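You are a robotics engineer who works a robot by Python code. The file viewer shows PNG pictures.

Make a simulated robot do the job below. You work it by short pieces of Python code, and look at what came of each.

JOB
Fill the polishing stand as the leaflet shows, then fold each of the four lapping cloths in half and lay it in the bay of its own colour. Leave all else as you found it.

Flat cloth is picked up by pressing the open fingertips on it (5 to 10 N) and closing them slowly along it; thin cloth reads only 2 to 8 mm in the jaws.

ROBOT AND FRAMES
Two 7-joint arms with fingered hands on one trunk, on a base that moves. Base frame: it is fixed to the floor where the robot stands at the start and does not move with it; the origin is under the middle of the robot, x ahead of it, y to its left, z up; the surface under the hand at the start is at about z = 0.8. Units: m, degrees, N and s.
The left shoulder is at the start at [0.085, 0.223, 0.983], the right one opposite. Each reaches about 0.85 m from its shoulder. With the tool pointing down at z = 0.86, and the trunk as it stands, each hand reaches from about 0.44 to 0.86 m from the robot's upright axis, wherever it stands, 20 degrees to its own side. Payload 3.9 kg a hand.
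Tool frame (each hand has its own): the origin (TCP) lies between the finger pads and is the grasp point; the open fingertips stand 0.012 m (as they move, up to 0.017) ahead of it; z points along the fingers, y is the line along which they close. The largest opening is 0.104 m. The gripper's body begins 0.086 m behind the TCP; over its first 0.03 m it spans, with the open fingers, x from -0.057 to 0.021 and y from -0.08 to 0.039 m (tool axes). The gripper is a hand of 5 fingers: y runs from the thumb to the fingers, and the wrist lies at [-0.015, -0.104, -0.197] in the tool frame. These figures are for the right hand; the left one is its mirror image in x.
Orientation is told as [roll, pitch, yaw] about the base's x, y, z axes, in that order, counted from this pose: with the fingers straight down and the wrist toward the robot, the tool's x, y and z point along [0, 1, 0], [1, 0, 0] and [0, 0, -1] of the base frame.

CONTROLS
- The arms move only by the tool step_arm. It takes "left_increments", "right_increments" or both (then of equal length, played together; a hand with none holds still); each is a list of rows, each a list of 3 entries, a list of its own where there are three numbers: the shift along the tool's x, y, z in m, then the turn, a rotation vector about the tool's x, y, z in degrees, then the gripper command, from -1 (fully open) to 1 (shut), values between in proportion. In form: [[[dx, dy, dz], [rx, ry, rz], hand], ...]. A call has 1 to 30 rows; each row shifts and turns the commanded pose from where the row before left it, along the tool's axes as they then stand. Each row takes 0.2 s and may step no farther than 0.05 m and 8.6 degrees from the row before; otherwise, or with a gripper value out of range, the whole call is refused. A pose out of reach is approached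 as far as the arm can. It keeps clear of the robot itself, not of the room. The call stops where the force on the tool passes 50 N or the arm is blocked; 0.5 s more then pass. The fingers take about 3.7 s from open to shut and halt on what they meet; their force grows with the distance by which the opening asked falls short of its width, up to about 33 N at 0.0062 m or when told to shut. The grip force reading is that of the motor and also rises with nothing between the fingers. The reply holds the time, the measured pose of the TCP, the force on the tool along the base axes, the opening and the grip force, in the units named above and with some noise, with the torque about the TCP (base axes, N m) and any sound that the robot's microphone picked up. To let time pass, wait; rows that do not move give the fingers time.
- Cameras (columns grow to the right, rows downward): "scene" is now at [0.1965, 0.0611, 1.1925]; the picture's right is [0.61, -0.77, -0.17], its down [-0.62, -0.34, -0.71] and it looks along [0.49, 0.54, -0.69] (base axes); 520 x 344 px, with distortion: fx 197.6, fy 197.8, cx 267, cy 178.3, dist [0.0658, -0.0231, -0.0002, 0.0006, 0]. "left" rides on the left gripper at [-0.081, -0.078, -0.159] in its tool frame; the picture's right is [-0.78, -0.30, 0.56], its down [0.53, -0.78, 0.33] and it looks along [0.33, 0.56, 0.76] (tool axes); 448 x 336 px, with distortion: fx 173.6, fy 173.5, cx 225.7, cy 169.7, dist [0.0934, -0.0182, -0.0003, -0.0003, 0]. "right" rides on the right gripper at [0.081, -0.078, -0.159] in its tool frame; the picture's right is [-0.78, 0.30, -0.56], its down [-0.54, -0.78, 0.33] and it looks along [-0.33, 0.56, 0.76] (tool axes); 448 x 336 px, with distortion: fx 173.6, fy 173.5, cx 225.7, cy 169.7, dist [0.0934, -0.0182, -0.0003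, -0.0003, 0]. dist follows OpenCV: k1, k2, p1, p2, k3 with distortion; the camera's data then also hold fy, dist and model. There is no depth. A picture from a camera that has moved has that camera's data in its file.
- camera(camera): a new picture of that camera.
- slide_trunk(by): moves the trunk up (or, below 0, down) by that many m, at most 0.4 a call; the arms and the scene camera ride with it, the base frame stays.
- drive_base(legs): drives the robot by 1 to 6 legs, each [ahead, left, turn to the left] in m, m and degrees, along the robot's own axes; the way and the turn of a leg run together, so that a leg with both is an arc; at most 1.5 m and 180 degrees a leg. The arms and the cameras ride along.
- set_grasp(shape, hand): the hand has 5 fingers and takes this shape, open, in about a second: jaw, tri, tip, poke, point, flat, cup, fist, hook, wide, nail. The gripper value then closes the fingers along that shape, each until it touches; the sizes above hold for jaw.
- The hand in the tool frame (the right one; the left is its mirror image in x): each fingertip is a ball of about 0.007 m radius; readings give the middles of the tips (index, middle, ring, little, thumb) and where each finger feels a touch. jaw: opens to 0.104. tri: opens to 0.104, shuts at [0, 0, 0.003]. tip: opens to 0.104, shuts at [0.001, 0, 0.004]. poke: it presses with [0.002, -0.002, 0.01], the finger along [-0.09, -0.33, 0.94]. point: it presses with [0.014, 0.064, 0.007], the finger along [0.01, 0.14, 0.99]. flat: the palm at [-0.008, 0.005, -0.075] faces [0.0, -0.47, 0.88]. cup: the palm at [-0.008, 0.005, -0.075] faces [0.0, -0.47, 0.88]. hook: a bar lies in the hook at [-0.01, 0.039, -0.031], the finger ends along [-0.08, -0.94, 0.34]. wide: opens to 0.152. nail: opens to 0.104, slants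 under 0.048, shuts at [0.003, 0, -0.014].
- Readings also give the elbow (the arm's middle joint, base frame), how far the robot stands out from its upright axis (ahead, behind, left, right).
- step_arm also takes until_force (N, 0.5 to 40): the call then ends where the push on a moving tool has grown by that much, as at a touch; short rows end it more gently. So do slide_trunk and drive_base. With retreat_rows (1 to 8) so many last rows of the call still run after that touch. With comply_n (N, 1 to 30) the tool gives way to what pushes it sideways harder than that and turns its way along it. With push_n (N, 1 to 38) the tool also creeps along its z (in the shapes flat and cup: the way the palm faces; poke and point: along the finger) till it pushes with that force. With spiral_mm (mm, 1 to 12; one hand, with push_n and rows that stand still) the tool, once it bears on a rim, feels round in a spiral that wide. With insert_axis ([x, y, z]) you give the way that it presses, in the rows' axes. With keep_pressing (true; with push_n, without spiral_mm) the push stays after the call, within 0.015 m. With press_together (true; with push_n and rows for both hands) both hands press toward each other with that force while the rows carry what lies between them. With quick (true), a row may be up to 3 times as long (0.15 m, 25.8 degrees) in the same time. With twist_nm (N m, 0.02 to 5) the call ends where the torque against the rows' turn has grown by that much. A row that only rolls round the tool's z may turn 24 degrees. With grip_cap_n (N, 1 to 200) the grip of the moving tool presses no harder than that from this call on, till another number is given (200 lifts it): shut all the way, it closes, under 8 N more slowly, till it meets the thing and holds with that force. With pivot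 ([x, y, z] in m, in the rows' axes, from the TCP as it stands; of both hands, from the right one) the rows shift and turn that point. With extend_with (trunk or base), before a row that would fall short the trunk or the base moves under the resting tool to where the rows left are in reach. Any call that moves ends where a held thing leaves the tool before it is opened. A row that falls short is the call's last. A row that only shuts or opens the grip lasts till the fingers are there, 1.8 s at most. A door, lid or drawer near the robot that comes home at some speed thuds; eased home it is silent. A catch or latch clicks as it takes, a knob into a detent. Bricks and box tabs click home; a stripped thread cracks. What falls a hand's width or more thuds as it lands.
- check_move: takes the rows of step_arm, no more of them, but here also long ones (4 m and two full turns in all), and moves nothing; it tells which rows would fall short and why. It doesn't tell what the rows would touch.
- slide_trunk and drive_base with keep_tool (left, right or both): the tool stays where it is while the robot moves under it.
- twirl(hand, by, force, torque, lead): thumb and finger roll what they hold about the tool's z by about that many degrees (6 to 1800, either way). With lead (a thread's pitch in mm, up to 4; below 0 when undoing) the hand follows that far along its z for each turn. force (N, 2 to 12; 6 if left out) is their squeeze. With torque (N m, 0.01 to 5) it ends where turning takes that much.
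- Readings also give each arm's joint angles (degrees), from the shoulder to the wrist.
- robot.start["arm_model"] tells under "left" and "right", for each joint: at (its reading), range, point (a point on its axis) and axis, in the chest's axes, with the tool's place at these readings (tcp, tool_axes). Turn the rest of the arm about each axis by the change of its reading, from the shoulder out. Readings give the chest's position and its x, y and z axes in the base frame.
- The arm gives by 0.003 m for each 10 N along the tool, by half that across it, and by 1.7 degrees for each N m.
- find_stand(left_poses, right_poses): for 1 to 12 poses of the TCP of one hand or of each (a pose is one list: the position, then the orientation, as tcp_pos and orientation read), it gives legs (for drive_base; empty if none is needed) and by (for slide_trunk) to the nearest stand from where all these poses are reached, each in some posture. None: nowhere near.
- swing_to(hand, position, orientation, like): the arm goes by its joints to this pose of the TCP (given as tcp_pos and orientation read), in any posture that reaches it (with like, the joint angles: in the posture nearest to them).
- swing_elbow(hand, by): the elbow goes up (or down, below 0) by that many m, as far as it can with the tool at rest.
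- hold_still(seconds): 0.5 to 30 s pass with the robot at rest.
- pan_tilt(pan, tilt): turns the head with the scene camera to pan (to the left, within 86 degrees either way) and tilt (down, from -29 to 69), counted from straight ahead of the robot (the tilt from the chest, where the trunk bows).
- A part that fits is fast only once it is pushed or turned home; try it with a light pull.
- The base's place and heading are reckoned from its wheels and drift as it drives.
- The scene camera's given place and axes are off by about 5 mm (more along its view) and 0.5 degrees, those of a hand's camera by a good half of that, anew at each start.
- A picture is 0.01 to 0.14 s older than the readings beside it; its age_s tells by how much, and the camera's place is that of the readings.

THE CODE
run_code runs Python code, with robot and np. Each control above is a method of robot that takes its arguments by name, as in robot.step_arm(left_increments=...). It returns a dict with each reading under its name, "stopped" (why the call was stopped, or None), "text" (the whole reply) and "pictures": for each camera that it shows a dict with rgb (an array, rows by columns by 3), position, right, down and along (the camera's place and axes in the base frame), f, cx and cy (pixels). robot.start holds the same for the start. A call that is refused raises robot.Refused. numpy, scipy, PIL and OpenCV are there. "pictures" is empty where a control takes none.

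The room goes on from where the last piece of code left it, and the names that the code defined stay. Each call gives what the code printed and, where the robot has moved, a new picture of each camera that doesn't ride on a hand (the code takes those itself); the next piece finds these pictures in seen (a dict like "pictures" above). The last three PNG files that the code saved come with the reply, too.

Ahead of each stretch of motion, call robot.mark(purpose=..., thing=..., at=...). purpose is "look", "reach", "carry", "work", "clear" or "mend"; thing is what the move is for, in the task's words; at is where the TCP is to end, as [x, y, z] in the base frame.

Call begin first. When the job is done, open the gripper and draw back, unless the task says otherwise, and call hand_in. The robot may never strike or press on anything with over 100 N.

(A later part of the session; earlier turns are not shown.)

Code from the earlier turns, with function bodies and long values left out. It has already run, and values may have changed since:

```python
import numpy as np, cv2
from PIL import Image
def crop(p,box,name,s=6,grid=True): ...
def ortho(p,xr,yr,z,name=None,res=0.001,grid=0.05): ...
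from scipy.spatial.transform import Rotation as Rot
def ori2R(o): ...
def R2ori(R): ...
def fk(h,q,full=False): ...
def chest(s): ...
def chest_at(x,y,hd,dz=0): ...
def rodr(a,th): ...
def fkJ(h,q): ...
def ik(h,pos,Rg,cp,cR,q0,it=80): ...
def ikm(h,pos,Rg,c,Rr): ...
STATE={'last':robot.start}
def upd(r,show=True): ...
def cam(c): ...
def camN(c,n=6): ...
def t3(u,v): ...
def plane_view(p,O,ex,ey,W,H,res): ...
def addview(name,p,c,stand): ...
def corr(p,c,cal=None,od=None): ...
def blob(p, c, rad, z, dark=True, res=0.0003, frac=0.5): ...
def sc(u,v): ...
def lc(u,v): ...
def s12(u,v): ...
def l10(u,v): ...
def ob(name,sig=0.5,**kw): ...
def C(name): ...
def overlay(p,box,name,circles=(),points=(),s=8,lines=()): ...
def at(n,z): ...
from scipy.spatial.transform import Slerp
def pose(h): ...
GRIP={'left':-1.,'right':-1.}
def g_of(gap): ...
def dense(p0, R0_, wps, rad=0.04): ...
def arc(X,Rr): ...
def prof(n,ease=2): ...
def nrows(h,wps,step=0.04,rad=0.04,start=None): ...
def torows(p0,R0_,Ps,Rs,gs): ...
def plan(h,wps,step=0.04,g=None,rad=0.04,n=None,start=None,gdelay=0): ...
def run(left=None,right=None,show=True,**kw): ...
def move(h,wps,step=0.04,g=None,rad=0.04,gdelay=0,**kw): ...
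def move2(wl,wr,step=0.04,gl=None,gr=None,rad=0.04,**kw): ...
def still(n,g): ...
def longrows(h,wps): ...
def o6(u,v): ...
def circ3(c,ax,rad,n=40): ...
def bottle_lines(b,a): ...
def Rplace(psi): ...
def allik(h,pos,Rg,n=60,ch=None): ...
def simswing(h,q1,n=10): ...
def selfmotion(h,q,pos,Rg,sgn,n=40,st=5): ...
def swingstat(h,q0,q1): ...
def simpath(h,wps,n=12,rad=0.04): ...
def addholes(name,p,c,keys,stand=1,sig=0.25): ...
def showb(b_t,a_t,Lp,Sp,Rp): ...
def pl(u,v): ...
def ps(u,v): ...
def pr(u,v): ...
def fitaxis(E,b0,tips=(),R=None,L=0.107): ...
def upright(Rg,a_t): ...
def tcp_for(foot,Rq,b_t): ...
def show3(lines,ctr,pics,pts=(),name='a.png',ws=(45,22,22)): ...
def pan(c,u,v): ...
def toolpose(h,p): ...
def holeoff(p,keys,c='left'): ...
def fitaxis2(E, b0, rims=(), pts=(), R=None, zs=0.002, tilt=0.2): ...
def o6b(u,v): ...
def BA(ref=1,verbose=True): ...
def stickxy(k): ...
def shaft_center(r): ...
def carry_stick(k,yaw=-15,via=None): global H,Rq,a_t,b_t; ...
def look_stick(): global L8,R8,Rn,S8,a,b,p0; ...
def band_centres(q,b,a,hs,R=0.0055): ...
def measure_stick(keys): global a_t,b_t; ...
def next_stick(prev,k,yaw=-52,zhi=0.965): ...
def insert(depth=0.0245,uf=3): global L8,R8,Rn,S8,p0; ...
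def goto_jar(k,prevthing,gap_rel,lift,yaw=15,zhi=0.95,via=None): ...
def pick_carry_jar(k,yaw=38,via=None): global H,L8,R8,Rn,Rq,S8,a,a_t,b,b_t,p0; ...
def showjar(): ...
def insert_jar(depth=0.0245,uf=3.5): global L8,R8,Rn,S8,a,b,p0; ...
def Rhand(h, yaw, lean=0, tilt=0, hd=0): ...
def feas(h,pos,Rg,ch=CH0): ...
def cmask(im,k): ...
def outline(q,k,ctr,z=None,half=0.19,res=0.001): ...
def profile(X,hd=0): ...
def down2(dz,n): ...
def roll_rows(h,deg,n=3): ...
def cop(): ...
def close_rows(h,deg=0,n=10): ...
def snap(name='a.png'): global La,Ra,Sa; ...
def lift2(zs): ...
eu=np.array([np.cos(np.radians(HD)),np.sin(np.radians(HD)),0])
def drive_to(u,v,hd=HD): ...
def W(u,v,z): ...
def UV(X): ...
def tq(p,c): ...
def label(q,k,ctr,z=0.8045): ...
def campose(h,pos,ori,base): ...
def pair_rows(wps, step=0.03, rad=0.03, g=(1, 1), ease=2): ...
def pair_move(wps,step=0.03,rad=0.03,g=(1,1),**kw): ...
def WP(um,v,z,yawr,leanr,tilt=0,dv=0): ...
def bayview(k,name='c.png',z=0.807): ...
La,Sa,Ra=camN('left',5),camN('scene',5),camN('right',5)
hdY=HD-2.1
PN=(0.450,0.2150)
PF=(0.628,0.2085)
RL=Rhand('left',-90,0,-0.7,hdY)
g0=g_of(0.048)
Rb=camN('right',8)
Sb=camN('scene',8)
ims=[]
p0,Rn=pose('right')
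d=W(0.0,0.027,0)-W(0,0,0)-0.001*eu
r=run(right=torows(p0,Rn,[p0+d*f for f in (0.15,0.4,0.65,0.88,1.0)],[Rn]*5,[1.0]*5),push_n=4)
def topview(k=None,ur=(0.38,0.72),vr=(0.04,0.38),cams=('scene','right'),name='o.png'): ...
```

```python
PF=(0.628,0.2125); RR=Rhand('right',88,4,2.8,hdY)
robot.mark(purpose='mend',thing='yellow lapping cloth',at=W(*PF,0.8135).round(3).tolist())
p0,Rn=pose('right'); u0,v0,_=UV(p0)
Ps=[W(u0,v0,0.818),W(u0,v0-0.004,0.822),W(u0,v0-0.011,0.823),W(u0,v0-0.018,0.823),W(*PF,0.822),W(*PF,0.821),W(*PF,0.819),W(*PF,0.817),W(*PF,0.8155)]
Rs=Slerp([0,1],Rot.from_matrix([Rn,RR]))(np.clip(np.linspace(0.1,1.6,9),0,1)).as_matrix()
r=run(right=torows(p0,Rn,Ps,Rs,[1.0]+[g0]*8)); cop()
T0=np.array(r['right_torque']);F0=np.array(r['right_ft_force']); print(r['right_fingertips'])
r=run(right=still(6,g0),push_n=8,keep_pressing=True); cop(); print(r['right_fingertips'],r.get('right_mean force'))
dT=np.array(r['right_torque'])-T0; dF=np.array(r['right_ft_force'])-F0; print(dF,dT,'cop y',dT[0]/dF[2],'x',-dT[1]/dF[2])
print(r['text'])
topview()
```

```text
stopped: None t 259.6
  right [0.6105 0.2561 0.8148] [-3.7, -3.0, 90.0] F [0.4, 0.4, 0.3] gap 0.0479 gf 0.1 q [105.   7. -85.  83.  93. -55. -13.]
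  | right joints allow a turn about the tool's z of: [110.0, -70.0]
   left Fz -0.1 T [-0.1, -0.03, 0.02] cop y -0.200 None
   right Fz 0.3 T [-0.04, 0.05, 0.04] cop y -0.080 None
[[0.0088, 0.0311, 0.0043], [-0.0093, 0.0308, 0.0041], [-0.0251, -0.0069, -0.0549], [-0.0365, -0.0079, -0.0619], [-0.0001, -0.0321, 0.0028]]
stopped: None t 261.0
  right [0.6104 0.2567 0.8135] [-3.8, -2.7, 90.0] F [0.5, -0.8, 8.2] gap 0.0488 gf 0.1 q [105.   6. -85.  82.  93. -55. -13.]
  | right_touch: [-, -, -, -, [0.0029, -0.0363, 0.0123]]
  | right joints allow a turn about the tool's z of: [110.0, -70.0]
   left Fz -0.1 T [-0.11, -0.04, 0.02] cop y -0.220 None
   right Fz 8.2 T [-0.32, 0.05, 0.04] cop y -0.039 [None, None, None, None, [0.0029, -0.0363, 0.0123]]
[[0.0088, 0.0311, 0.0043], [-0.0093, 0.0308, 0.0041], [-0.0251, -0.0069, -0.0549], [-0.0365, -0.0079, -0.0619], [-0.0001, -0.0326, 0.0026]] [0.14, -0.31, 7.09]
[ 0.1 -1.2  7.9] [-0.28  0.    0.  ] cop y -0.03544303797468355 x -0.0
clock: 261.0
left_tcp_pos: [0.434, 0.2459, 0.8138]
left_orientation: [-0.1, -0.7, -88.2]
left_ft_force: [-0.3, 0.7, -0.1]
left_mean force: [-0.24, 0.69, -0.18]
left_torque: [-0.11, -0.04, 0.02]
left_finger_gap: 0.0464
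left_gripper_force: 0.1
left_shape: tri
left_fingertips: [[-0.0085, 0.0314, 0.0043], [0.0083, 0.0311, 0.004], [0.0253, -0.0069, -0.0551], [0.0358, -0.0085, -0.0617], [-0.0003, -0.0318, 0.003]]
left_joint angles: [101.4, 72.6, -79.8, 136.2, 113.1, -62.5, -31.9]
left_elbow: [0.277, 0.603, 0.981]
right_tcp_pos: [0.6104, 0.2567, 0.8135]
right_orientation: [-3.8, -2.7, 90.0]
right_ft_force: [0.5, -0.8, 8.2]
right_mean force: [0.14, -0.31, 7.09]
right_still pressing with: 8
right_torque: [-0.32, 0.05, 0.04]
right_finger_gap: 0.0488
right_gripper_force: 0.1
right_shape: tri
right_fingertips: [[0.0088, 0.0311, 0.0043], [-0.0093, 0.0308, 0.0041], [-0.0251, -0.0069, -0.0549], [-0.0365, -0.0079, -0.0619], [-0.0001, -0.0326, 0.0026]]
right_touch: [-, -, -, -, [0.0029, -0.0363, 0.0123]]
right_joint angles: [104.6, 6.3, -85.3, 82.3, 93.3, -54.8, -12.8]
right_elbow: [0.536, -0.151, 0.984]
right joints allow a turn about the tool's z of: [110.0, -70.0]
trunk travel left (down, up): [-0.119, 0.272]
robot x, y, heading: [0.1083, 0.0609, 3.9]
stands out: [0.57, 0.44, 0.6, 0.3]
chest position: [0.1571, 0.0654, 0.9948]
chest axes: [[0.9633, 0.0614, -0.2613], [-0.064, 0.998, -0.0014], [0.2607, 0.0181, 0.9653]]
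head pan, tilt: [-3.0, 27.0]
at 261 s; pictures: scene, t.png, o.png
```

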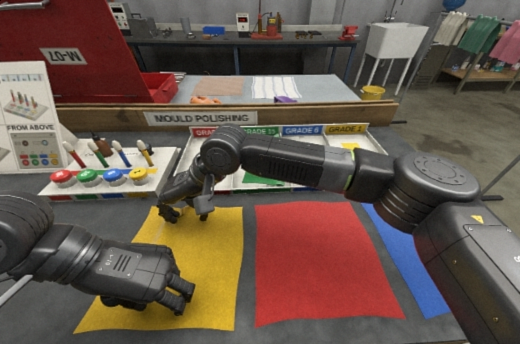

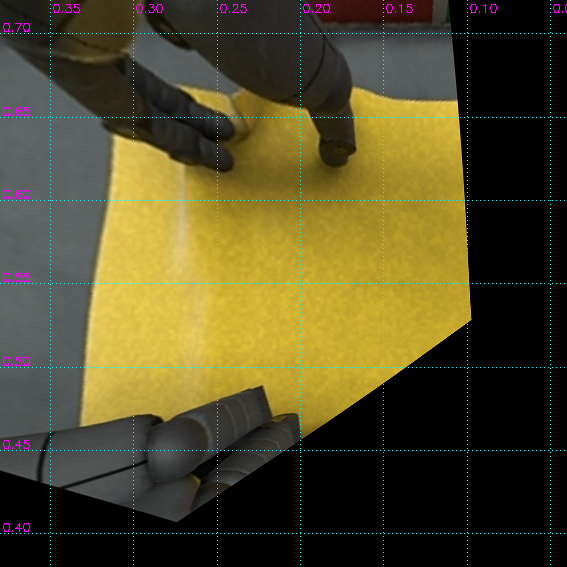

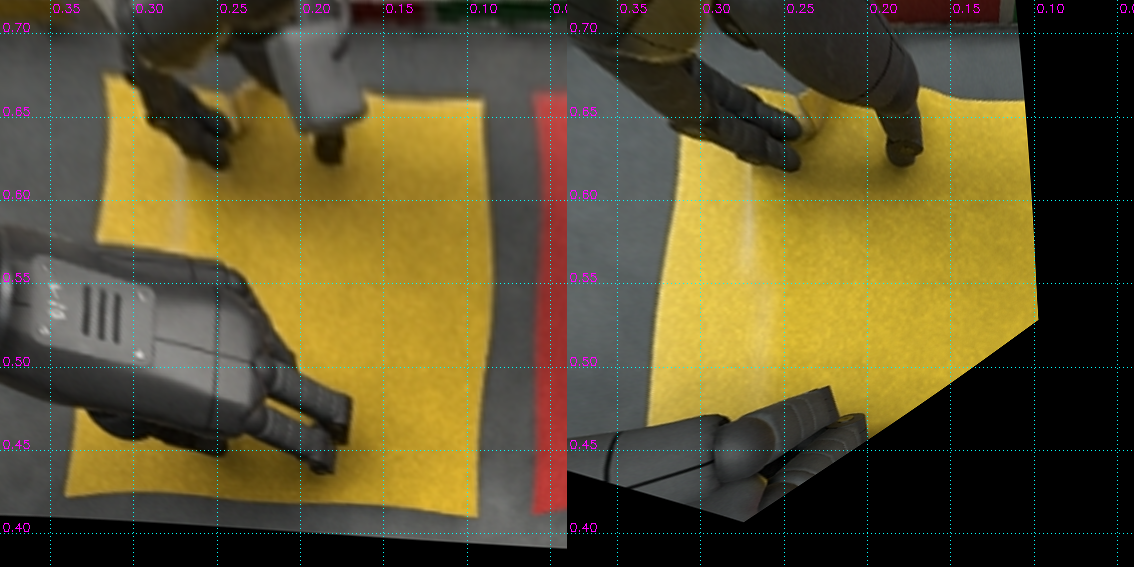

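```python
g1=g_of(0.074); RR=Rhand('right',88,4,0.7,hdY)
robot.mark(purpose='mend',thing='yellow lapping cloth',at=W(*PN,0.812).round(3).tolist())
p0,Rn=pose('right'); pl,Rl=pose('left')
rr=torows(p0,Rn,[W(*PF,z) for z in (0.819,0.822,0.822,0.822,0.822,0.822,0.822)],[RR]*7,[g0]+[g1]*6)
rl=torows(pl,Rl,[W(*PN,z) for z in (0.817,0.818,0.818,0.818,0.817,0.8155,0.814)],[RL]*7,[g1]*7)
r=run(left=rl,right=rr)
def press(h,n=9,rows=5):
    r0=STATE['last']; T0=np.array(r0[h+'_torque']);F0=np.array(r0[h+'_ft_force'])
    r=run(**{h:still(rows,GRIP[h])},push_n=n,keep_pressing=True)
    dT=np.array(r[h+'_torque'])-T0; dF=np.array(r[h+'_ft_force'])-F0
    print('dF',dF,'dT',dT,'cop y %.3f'%((dT[0]-0.012*dF[1])/max(dF[2],.5)),r[h+'_fingertips'])
    return r
r=press('left')
topview(cams=('scene','right','left'))
```

```text
stopped: None t 262.7
  left [0.4336 0.2457 0.8146] [-0.1, -0.8, -88.2] F [-0.3, 0.6, -0.4] gap 0.0736 gf 0.2 q [102.  73. -80. 136. 113. -63. -32.]
  right [0.6117 0.2555 0.8186] [-4.3, -1.1, 90.0] F [0.5, 0.1, 0.0] gap 0.0724 gf 0.1 q [106.   6. -85.  82.  93. -56. -12.]
  | left joints allow a turn about the tool's z of: [190.0, -20.0]
  | right joints allow a turn about the tool's z of: [110.0, -70.0]
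stopped: None t 264.2
  left [0.4341 0.2453 0.8119] [0.1, -0.7, -88.2] F [-1.1, 1.0, 8.5] gap 0.0727 gf 0.1 q [101.  72. -80. 136. 112. -62. -32.]
  | left joints allow a turn about the tool's z of: [190.0, -20.0]
dF [-0.8  0.4  8.9] dT [ 0.05 -0.05 -0.07] cop y 0.005 [[-0.0092, 0.0436, 0.0045], [0.0091, 0.0434, 0.0045], [0.0253, -0.0069, -0.0551], [0.0358, -0.0085, -0.0617], [-0.0002, -0.0458, 0.0029]]
at 264 s; pictures: scene, t.png, o.png
```

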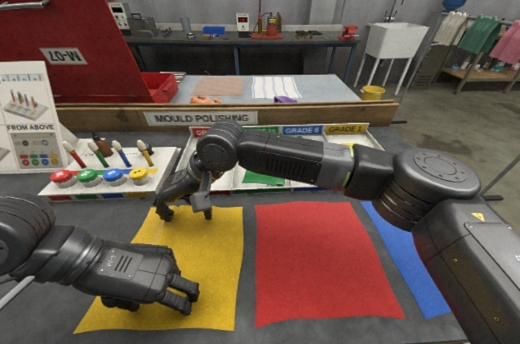

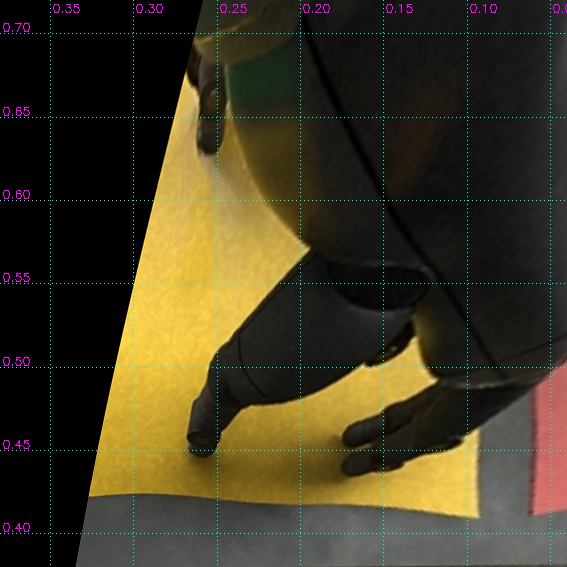

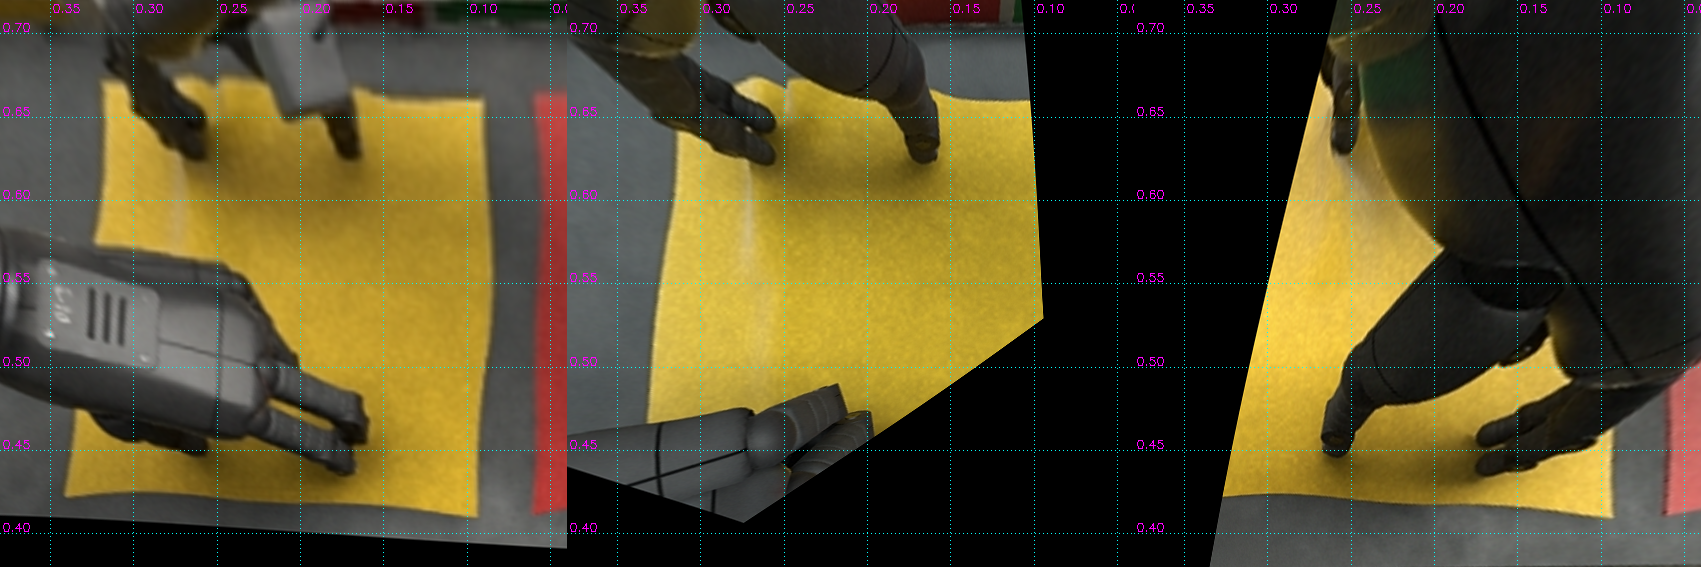

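```python
robot.mark(purpose='work',thing='yellow lapping cloth',at=W(*PN,0.812).round(3).tolist())
r=run(left=still(2,g_of(0.034)),push_n=9,keep_pressing=True,grip_cap_n=15); cop(); print(r['left_fingertips'],r.get('left_mean force'))
topview(cams=('scene','right','left')); snap()
```

```text
stopped: stopped in row 2 (left hand): the held thing left the tool; the commanded pose is now the measured one t 266.1
  left [0.4342 0.2439 0.8125] [-0.2, -1.3, -88.1] F [-0.2, -0.7, 4.0] gap 0.0299 gf 0.1 q [101.  73. -80. 136. 113. -62. -32.]
  | left joints allow a turn about the tool's z of: [190.0, -20.0]
  | stopped in row 2 (left hand): the held thing left the tool; the commanded pose is now the measured one
   left Fz 4.0 T [-0.07, -0.05, 0.01] cop y -0.018 None
   right Fz 0.2 T [-0.06, 0.07, 0.03] cop y -0.120 None
[[-0.0086, 0.0233, 0.0037], [0.0091, 0.0232, 0.0037], [0.0238, -0.0068, -0.0586], [0.036, -0.0077, -0.0637], [0.0005, -0.0205, 0.0031]] [-0.71, -0.13, 7.72]
at 266 s; pictures: scene, t.png, o.png, a.png
```

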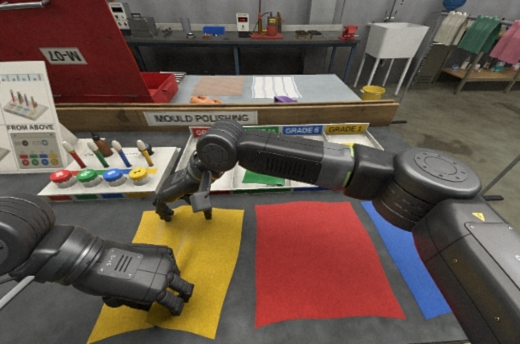

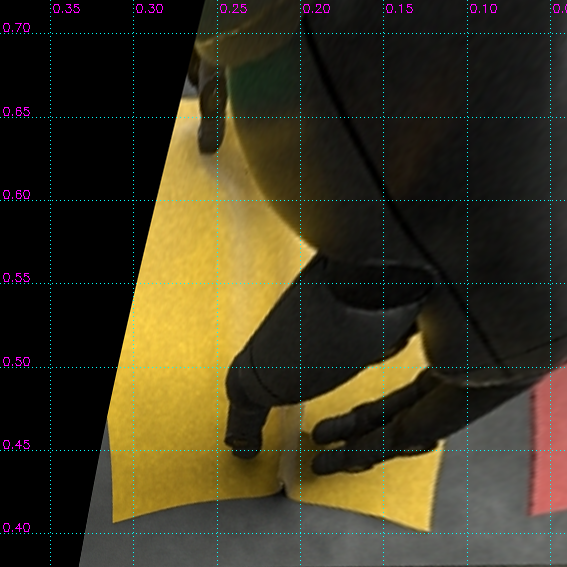

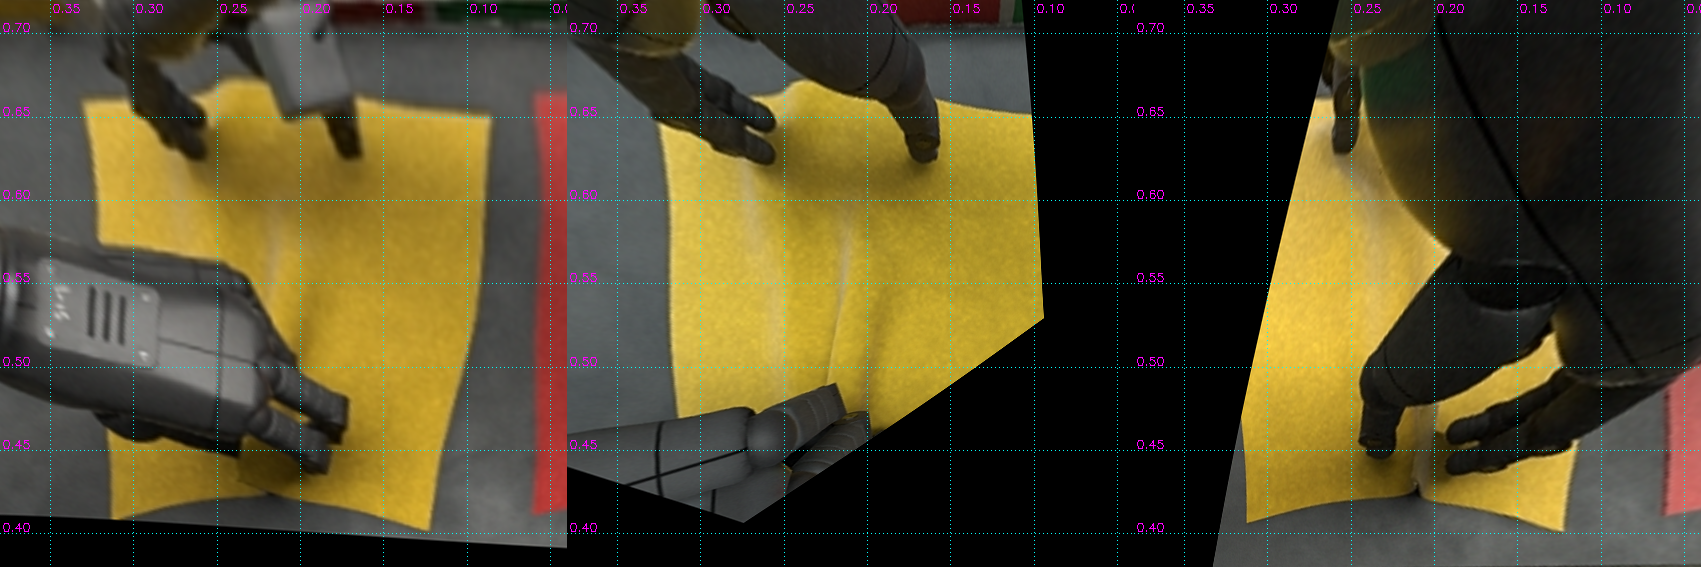

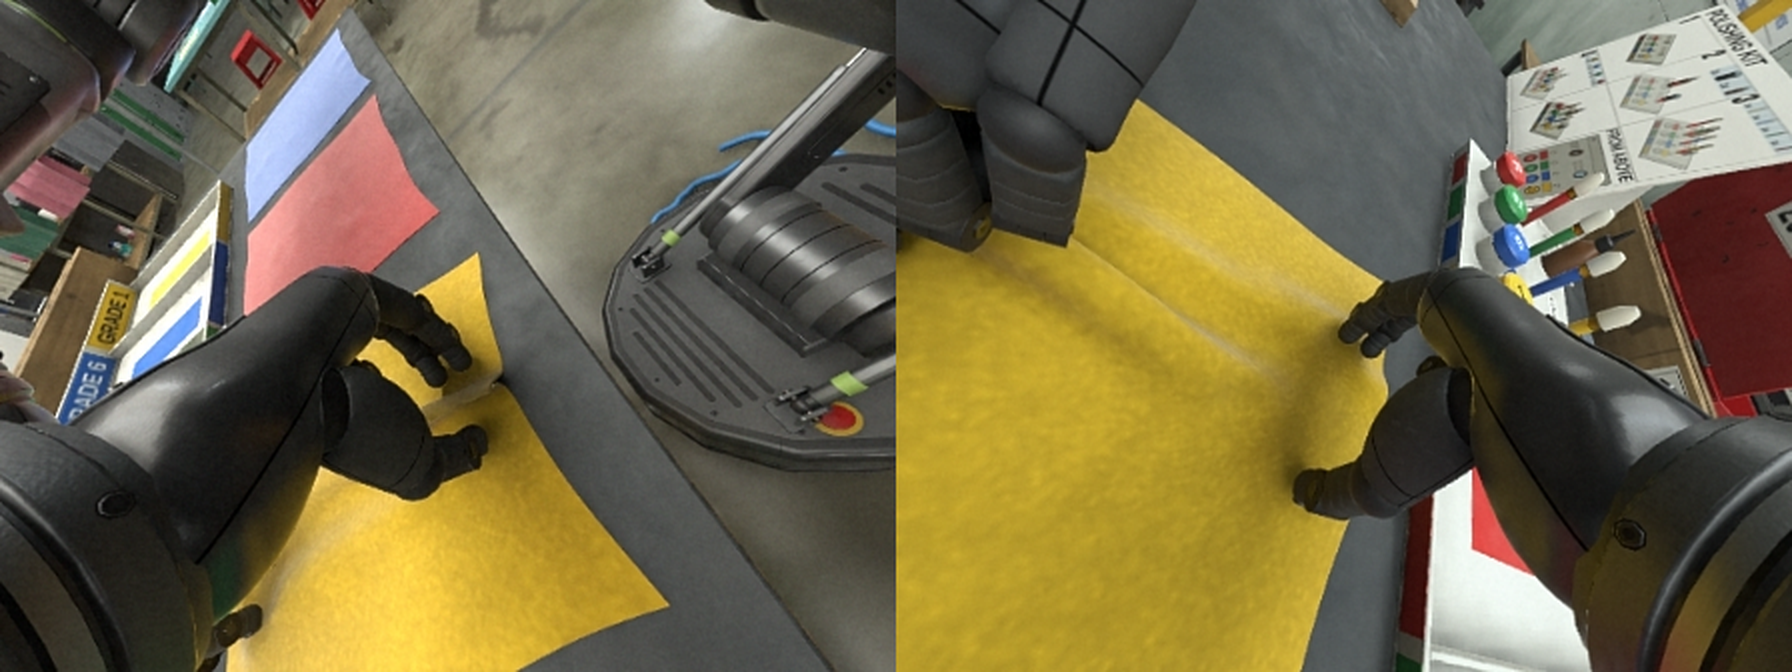

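```python
PF=(0.622,0.2085); RR=Rhand('right',88,3,0.6,hdY)
robot.mark(purpose='work',thing='yellow lapping cloth',at=W(*PF,0.812).round(3).tolist())
p0,Rn=pose('right')
r=run(right=torows(p0,Rn,[W(0.624,0.210,0.819),W(*PF,0.817),W(*PF,0.8145)],[RR]*3,[g1]*3))
r=press('right')
topview(cams=('scene','right'))
```

```text
stopped: None t 267.4
  right [0.6061 0.2515 0.814 ] [-3.0, -0.8, 90.0] F [0.5, 0.1, 0.2] gap 0.0724 gf 0.0 q [105.   6. -85.  83.  94. -57. -12.]
  | right joints allow a turn about the tool's z of: [110.0, -70.0]
stopped: None t 269.0
  right [0.606  0.2519 0.8118] [-3.1, -0.5, 89.9] F [-1.1, 0.6, 10.8] gap 0.0742 gf 0.1 q [105.   6. -86.  82.  94. -57. -12.]
  | right joints allow a turn about the tool's z of: [110.0, -70.0]
dF [-1.6  0.5 10.6] dT [-0.41  0.03 -0.07] cop y -0.039 [[0.009, 0.0442, 0.0038], [-0.0088, 0.0442, 0.0041], [-0.0251, -0.0069, -0.0549], [-0.0365, -0.0079, -0.0619], [0.0001, -0.0449, 0.003]]
at 269 s; pictures: scene, t.png, o.png
```

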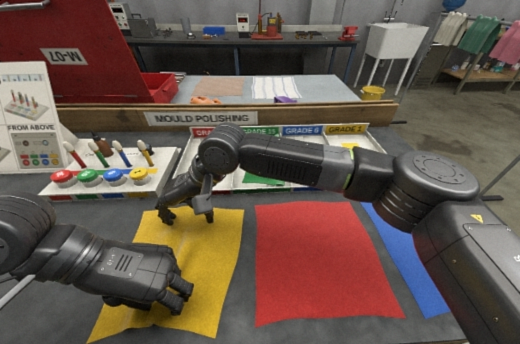

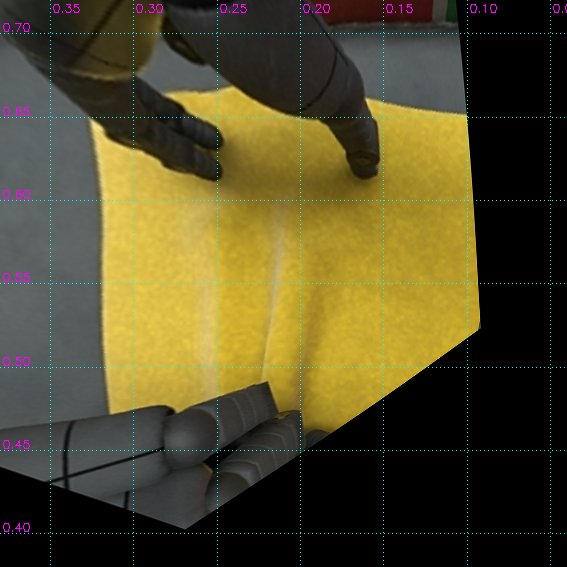

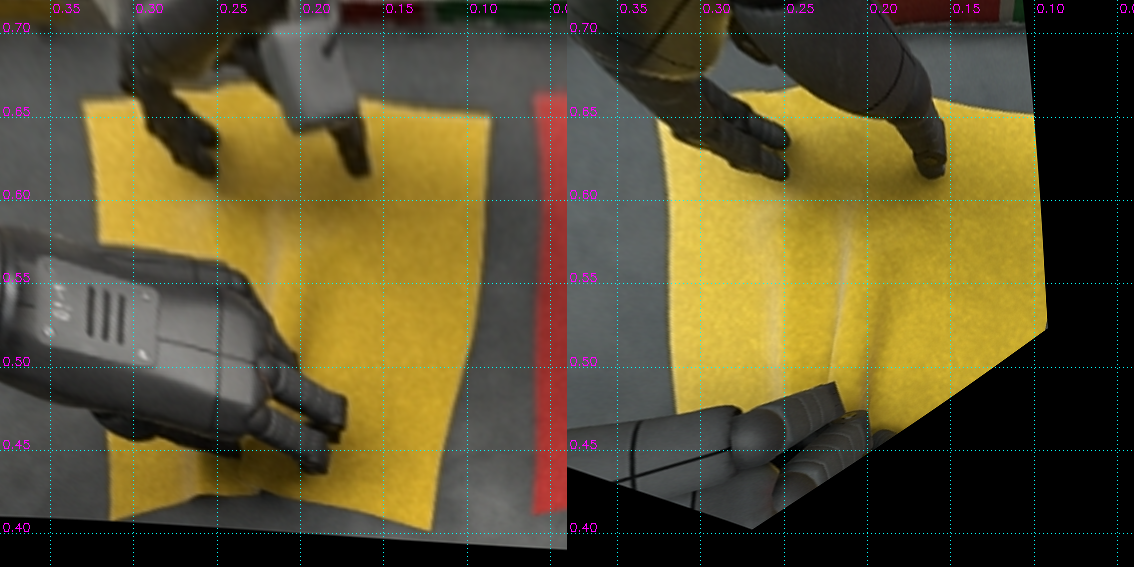

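```python
T0r=np.array(STATE['last']['right_torque'])-np.array([-0.41,0.03,-0.07]); F0r=np.array([0.5,0.1,0.2])
def tiltrow(h,deg,g):
    # deg>0: top of hand leans to the right
    _,Rn=pose(h); return [[[0,0,0],(Rn.T@(eu*deg)).tolist(),g]]
r=run(right=tiltrow('right',-0.7,g1)+still(3,g1),push_n=9,keep_pressing=True)
dT=np.array(r['right_torque'])-T0r; dF=np.array(r['right_ft_force'])-F0r; print(dF,dT,(dT[0]-0.012*dF[1])/dF[2])
```

```text
stopped: None t 270.4
  right [0.6058 0.2523 0.812 ] [-3.1, -0.5, 89.8] F [-2.0, -0.4, 10.3] gap 0.0758 gf 0.2 q [105.   6. -85.  82.  94. -57. -12.]
  | right joints allow a turn about the tool's z of: [110.0, -70.0]
[-2.5 -0.5 10.1] [-0.24 -0.02 -0.14] -0.023168316831683165
at 270 s; pictures: scene
```

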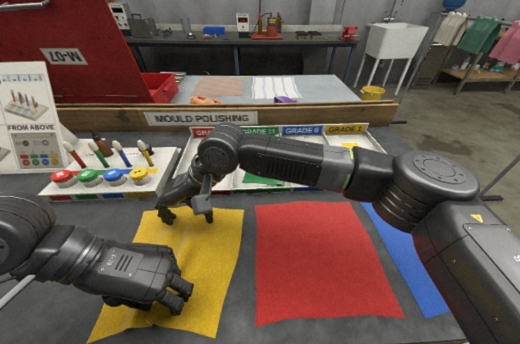

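```python
r=run(right=still(2,g_of(0.034)),push_n=9,keep_pressing=True,grip_cap_n=15); cop(); print(r['right_fingertips'],r.get('right_mean force'))
topview(cams=('scene','right','left')); snap()
```

```text
stopped: None t 271.6
  right [0.6066 0.2544 0.8119] [-3.1, -0.7, 89.9] F [0.2, 3.6, 5.0] gap 0.0317 gf 11.3 q [105.   6. -85.  82.  94. -57. -12.]
  | right_touch: [[0.0117, 0.0243, 0.0115], -, -, -, -]
  | right joints allow a turn about the tool's z of: [110.0, -70.0]
   left Fz 4.2 T [0.01, -0.04, 0.02] cop y 0.002 None
   right Fz 5.0 T [0.17, 0.06, -0.01] cop y 0.034 [[0.0117, 0.0243, 0.0115], None, None, None, None]
[[0.0075, 0.0247, 0.0028], [-0.0089, 0.0177, 0.0012], [-0.0251, -0.0069, -0.0634], [-0.0368, -0.007, -0.0679], [0.0018, -0.0102, -0.0005]] [0.19, -0.43, 8.71]
at 274 s; pictures: scene, t.png, o.png, a.png
```

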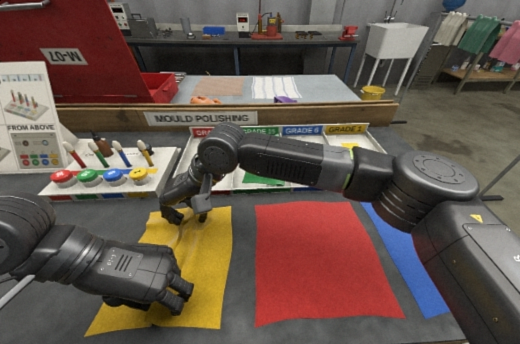

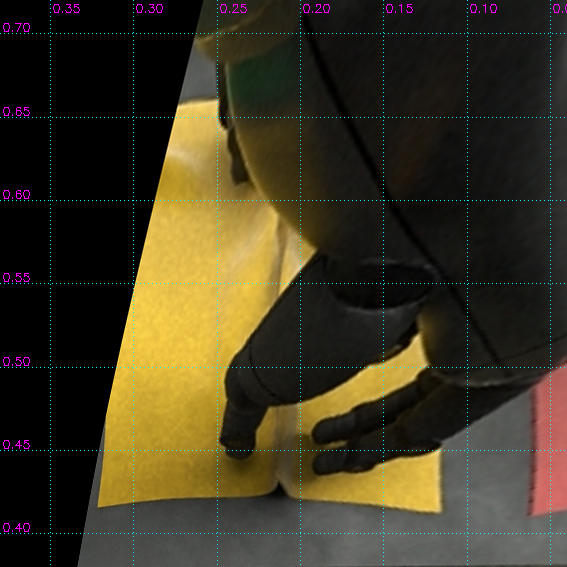

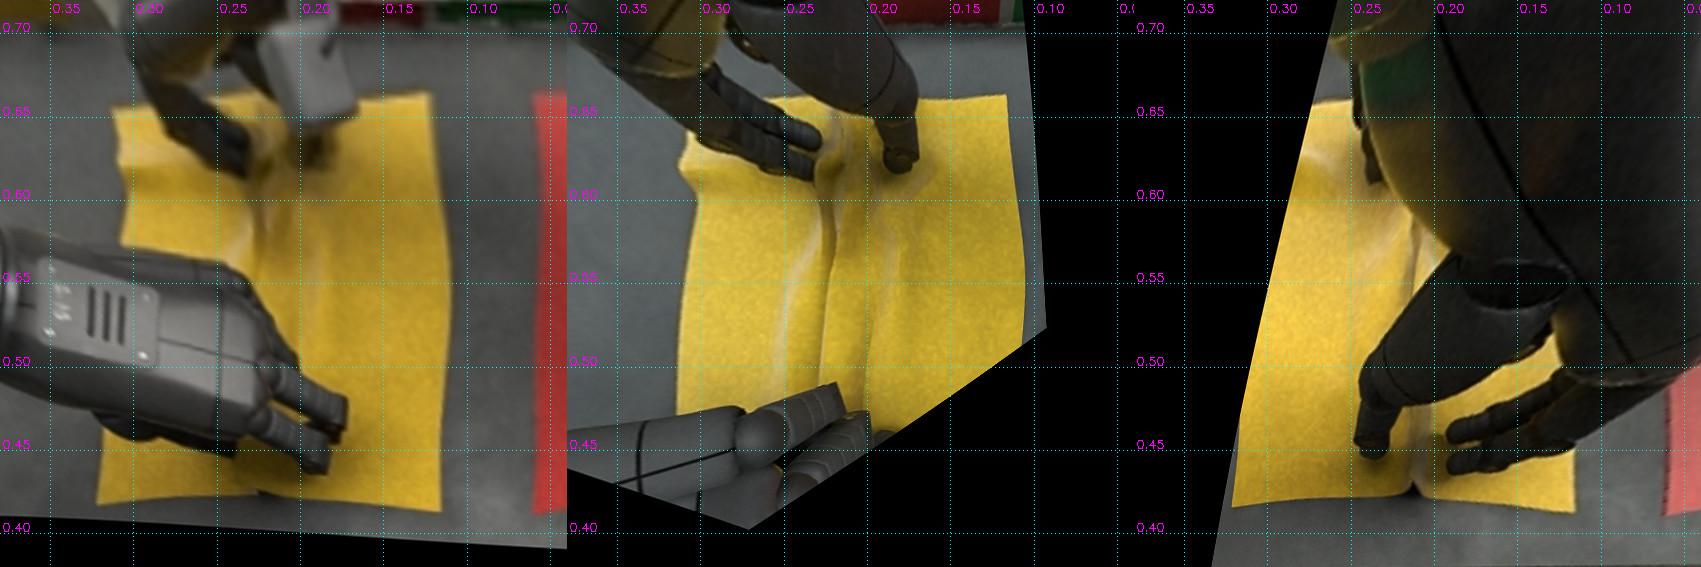

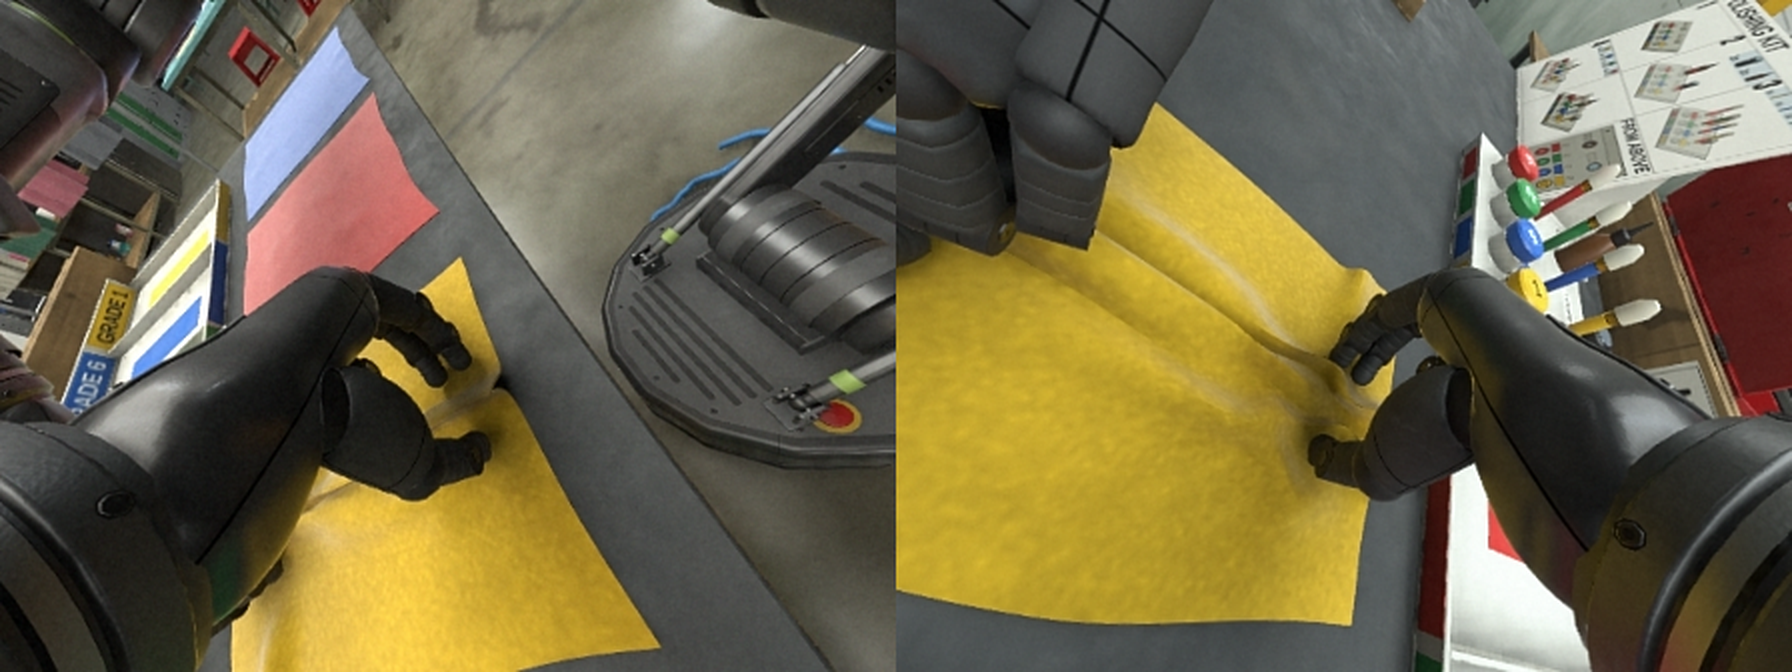

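```python
pl,Rl=pose('left'); p0,Rn=pose('right')
rl=torows(pl,Rl,[np.r_[pl[:2],0.8155]],[RL],[1.0])+still(2,1.0)
rr=torows(p0,Rn,[np.r_[p0[:2],0.8145]],[Rn],[1.0])+still(2,1.0)
r=run(left=rl,right=rr,grip_cap_n=15); print(r['left_fingertips'],r['right_fingertips'])
snap()
```

```text
stopped: None t 274.8
  left [0.4345 0.2444 0.8144] [-0.2, -0.6, -88.1] F [-0.2, 0.5, -0.3] gap 0.0104 gf 0.1 q [101.  72. -79. 136. 113. -63. -31.]
  right [0.6063 0.2514 0.8128] [-3.1, -0.1, 89.8] F [0.0, -0.8, 5.9] gap 0.0238 gf 0.2 q [105.   6. -85.  82.  94. -58. -12.]
  | left joints allow a turn about the tool's z of: [190.0, -20.0]
  | right joints allow a turn about the tool's z of: [110.0, -70.0]
[[-0.0094, 0.0136, 0.0033], [0.0095, 0.0115, 0.0048], [0.0233, -0.0077, -0.0561], [0.0363, -0.0075, -0.0615], [0.0003, -0.0117, 0.003]] [[0.0076, 0.0245, 0.004], [-0.0089, 0.0096, 0.004], [-0.0251, -0.0072, -0.0558], [-0.036, -0.0078, -0.0624], [0.0008, -0.0242, 0.0032]]
at 276 s; pictures: scene, a.png
```

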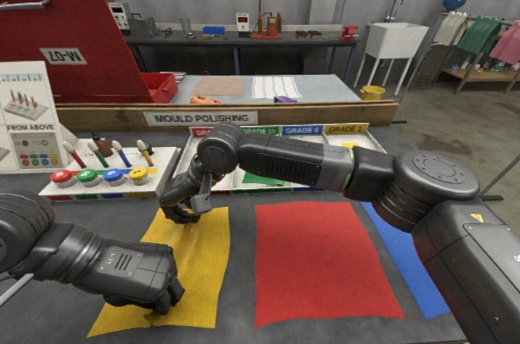

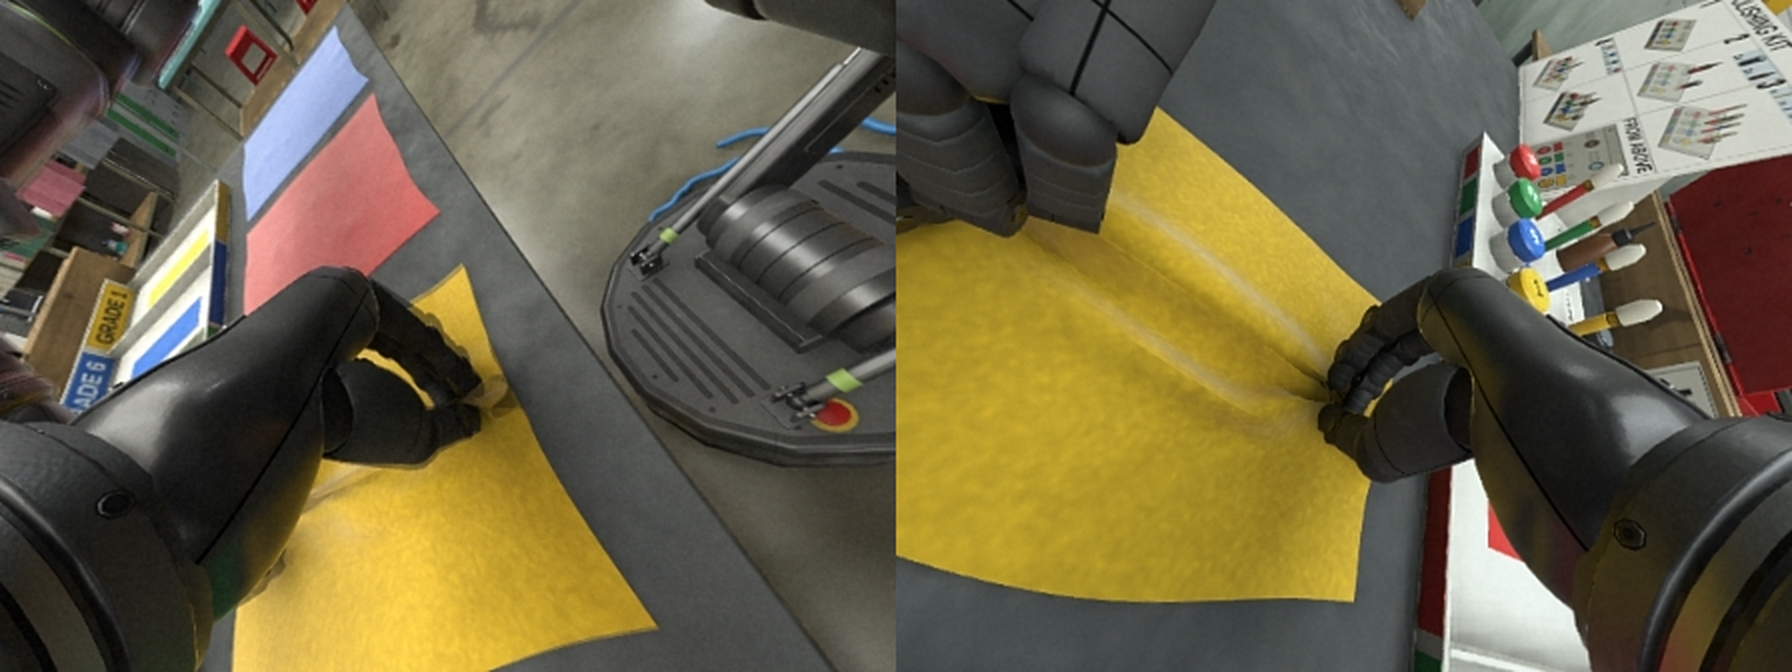

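```python
robot.mark(purpose='carry',thing='yellow lapping cloth',at=W(0.45,0.214,0.96).round(3).tolist())
o=lift2([0.002,0.006,0.013,0.022,0.03]); r=run(**o); print(r['left_fingertips'],r['right_fingertips'])
snap()
```

```text
stopped: None t 278.0
  left [0.4342 0.2448 0.8446] [-0.1, -0.6, -88.1] F [0.7, 0.5, -0.4] gap 0.0 gf 15.0 q [104.  72. -76. 135. 117. -66. -29.]
  right [0.6069 0.2509 0.84  ] [-3.0, -0.1, 89.8] F [-0.4, 0.1, 0.1] gap 0.0059 gf 14.5 q [107.   6. -83.  82.  95. -60. -12.]
  | left joints allow a turn about the tool's z of: [180.0, -20.0]
  | right joints allow a turn about the tool's z of: [110.0, -70.0]
[[-0.0081, 0.006, 0.0053], [0.0048, 0.007, 0.006], [0.0241, -0.004, -0.0664], [0.0371, -0.0052, -0.0704], [0.0002, -0.0075, 0.0043]] [[0.0084, 0.0113, 0.0018], [-0.0096, 0.0, 0.004], [-0.0252, -0.0039, -0.066], [-0.0367, -0.0062, -0.07], [0.0027, -0.0087, 0.0013]]
at 278 s; pictures: scene, a.png
```

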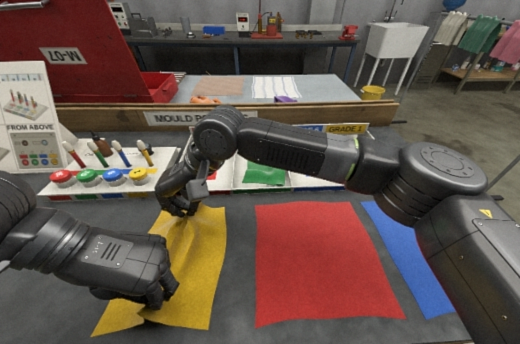

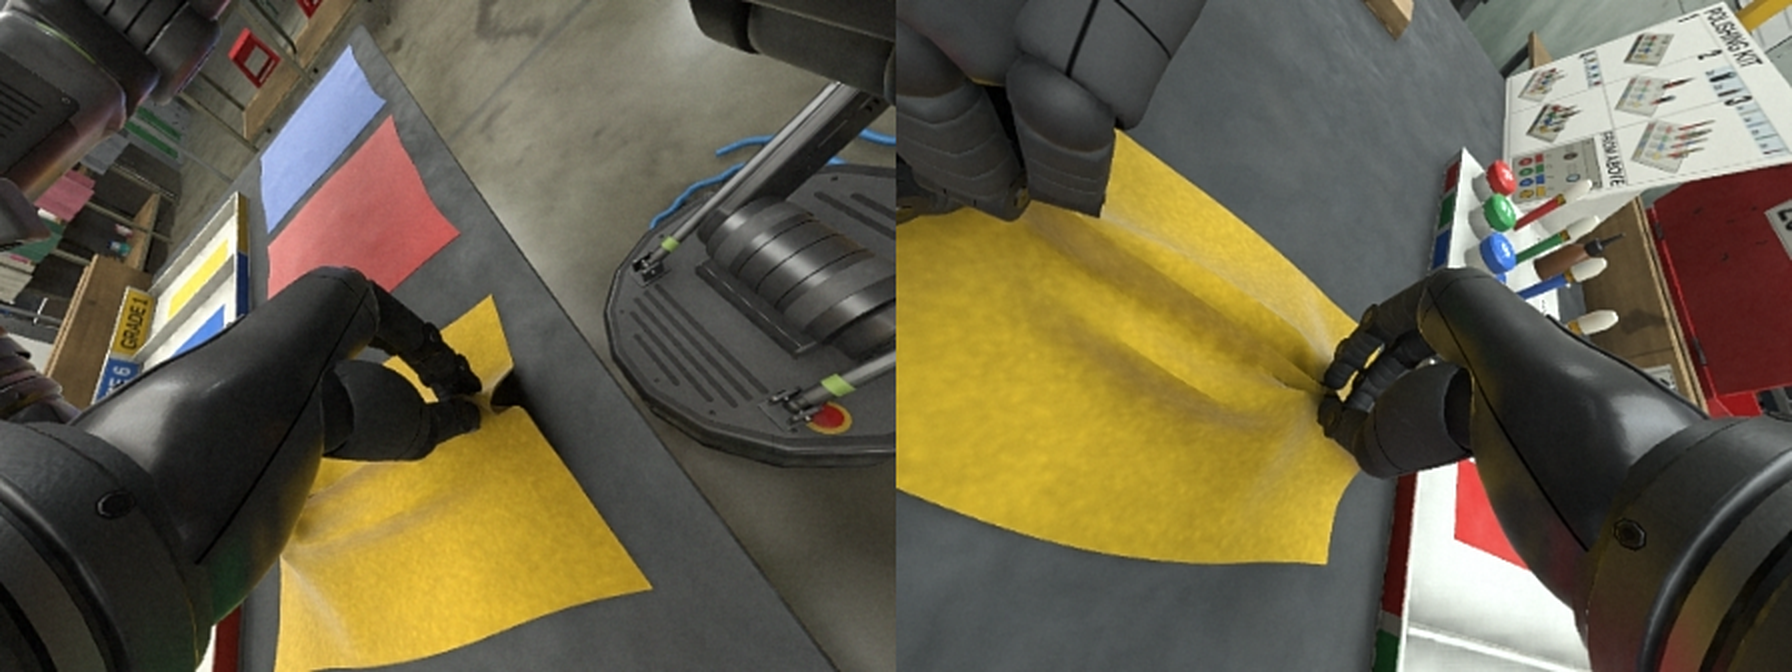

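```python
pl,Rl=pose('left'); p0,Rn=pose('right')
zs=[0.853,0.872,0.897,0.925,0.952,0.973,0.985]
rl=torows(pl,Rl,[np.r_[pl[:2],z] for z in zs],[Rl]*7,[1.0]*7)
rr=torows(p0,Rn,[np.r_[p0[:2],z-0.002] for z in zs],[Rn]*7,[1.0]*7)
r=run(left=rl,right=rr); SEP=float(np.linalg.norm((pose('left')[0]-pose('right')[0])[:2])); print(SEP)
snap(); crop(Sa,(70,130,290,300),'c2.png',s=5)
```

```text
stopped: None t 279.8
  left [0.4343 0.2453 0.9855] [-0.2, -0.6, -88.1] F [0.4, 0.7, -0.4] gap 0.0 gf 15.3 q [122.  64. -66. 123. 134. -82. -21.]
  right [0.6061 0.251  0.9832] [-3.0, -0.1, 89.8] F [0.0, 0.1, 0.1] gap 0.0059 gf 14.9 q [120.   2. -74.  71. 105. -74. -14.]
  | left joints allow a turn about the tool's z of: [150.0, -190.0]
  | right joints allow a turn about the tool's z of: [100.0, -50.0]
0.17189453161750082
at 281 s; pictures: scene, a.png, c2.png
```

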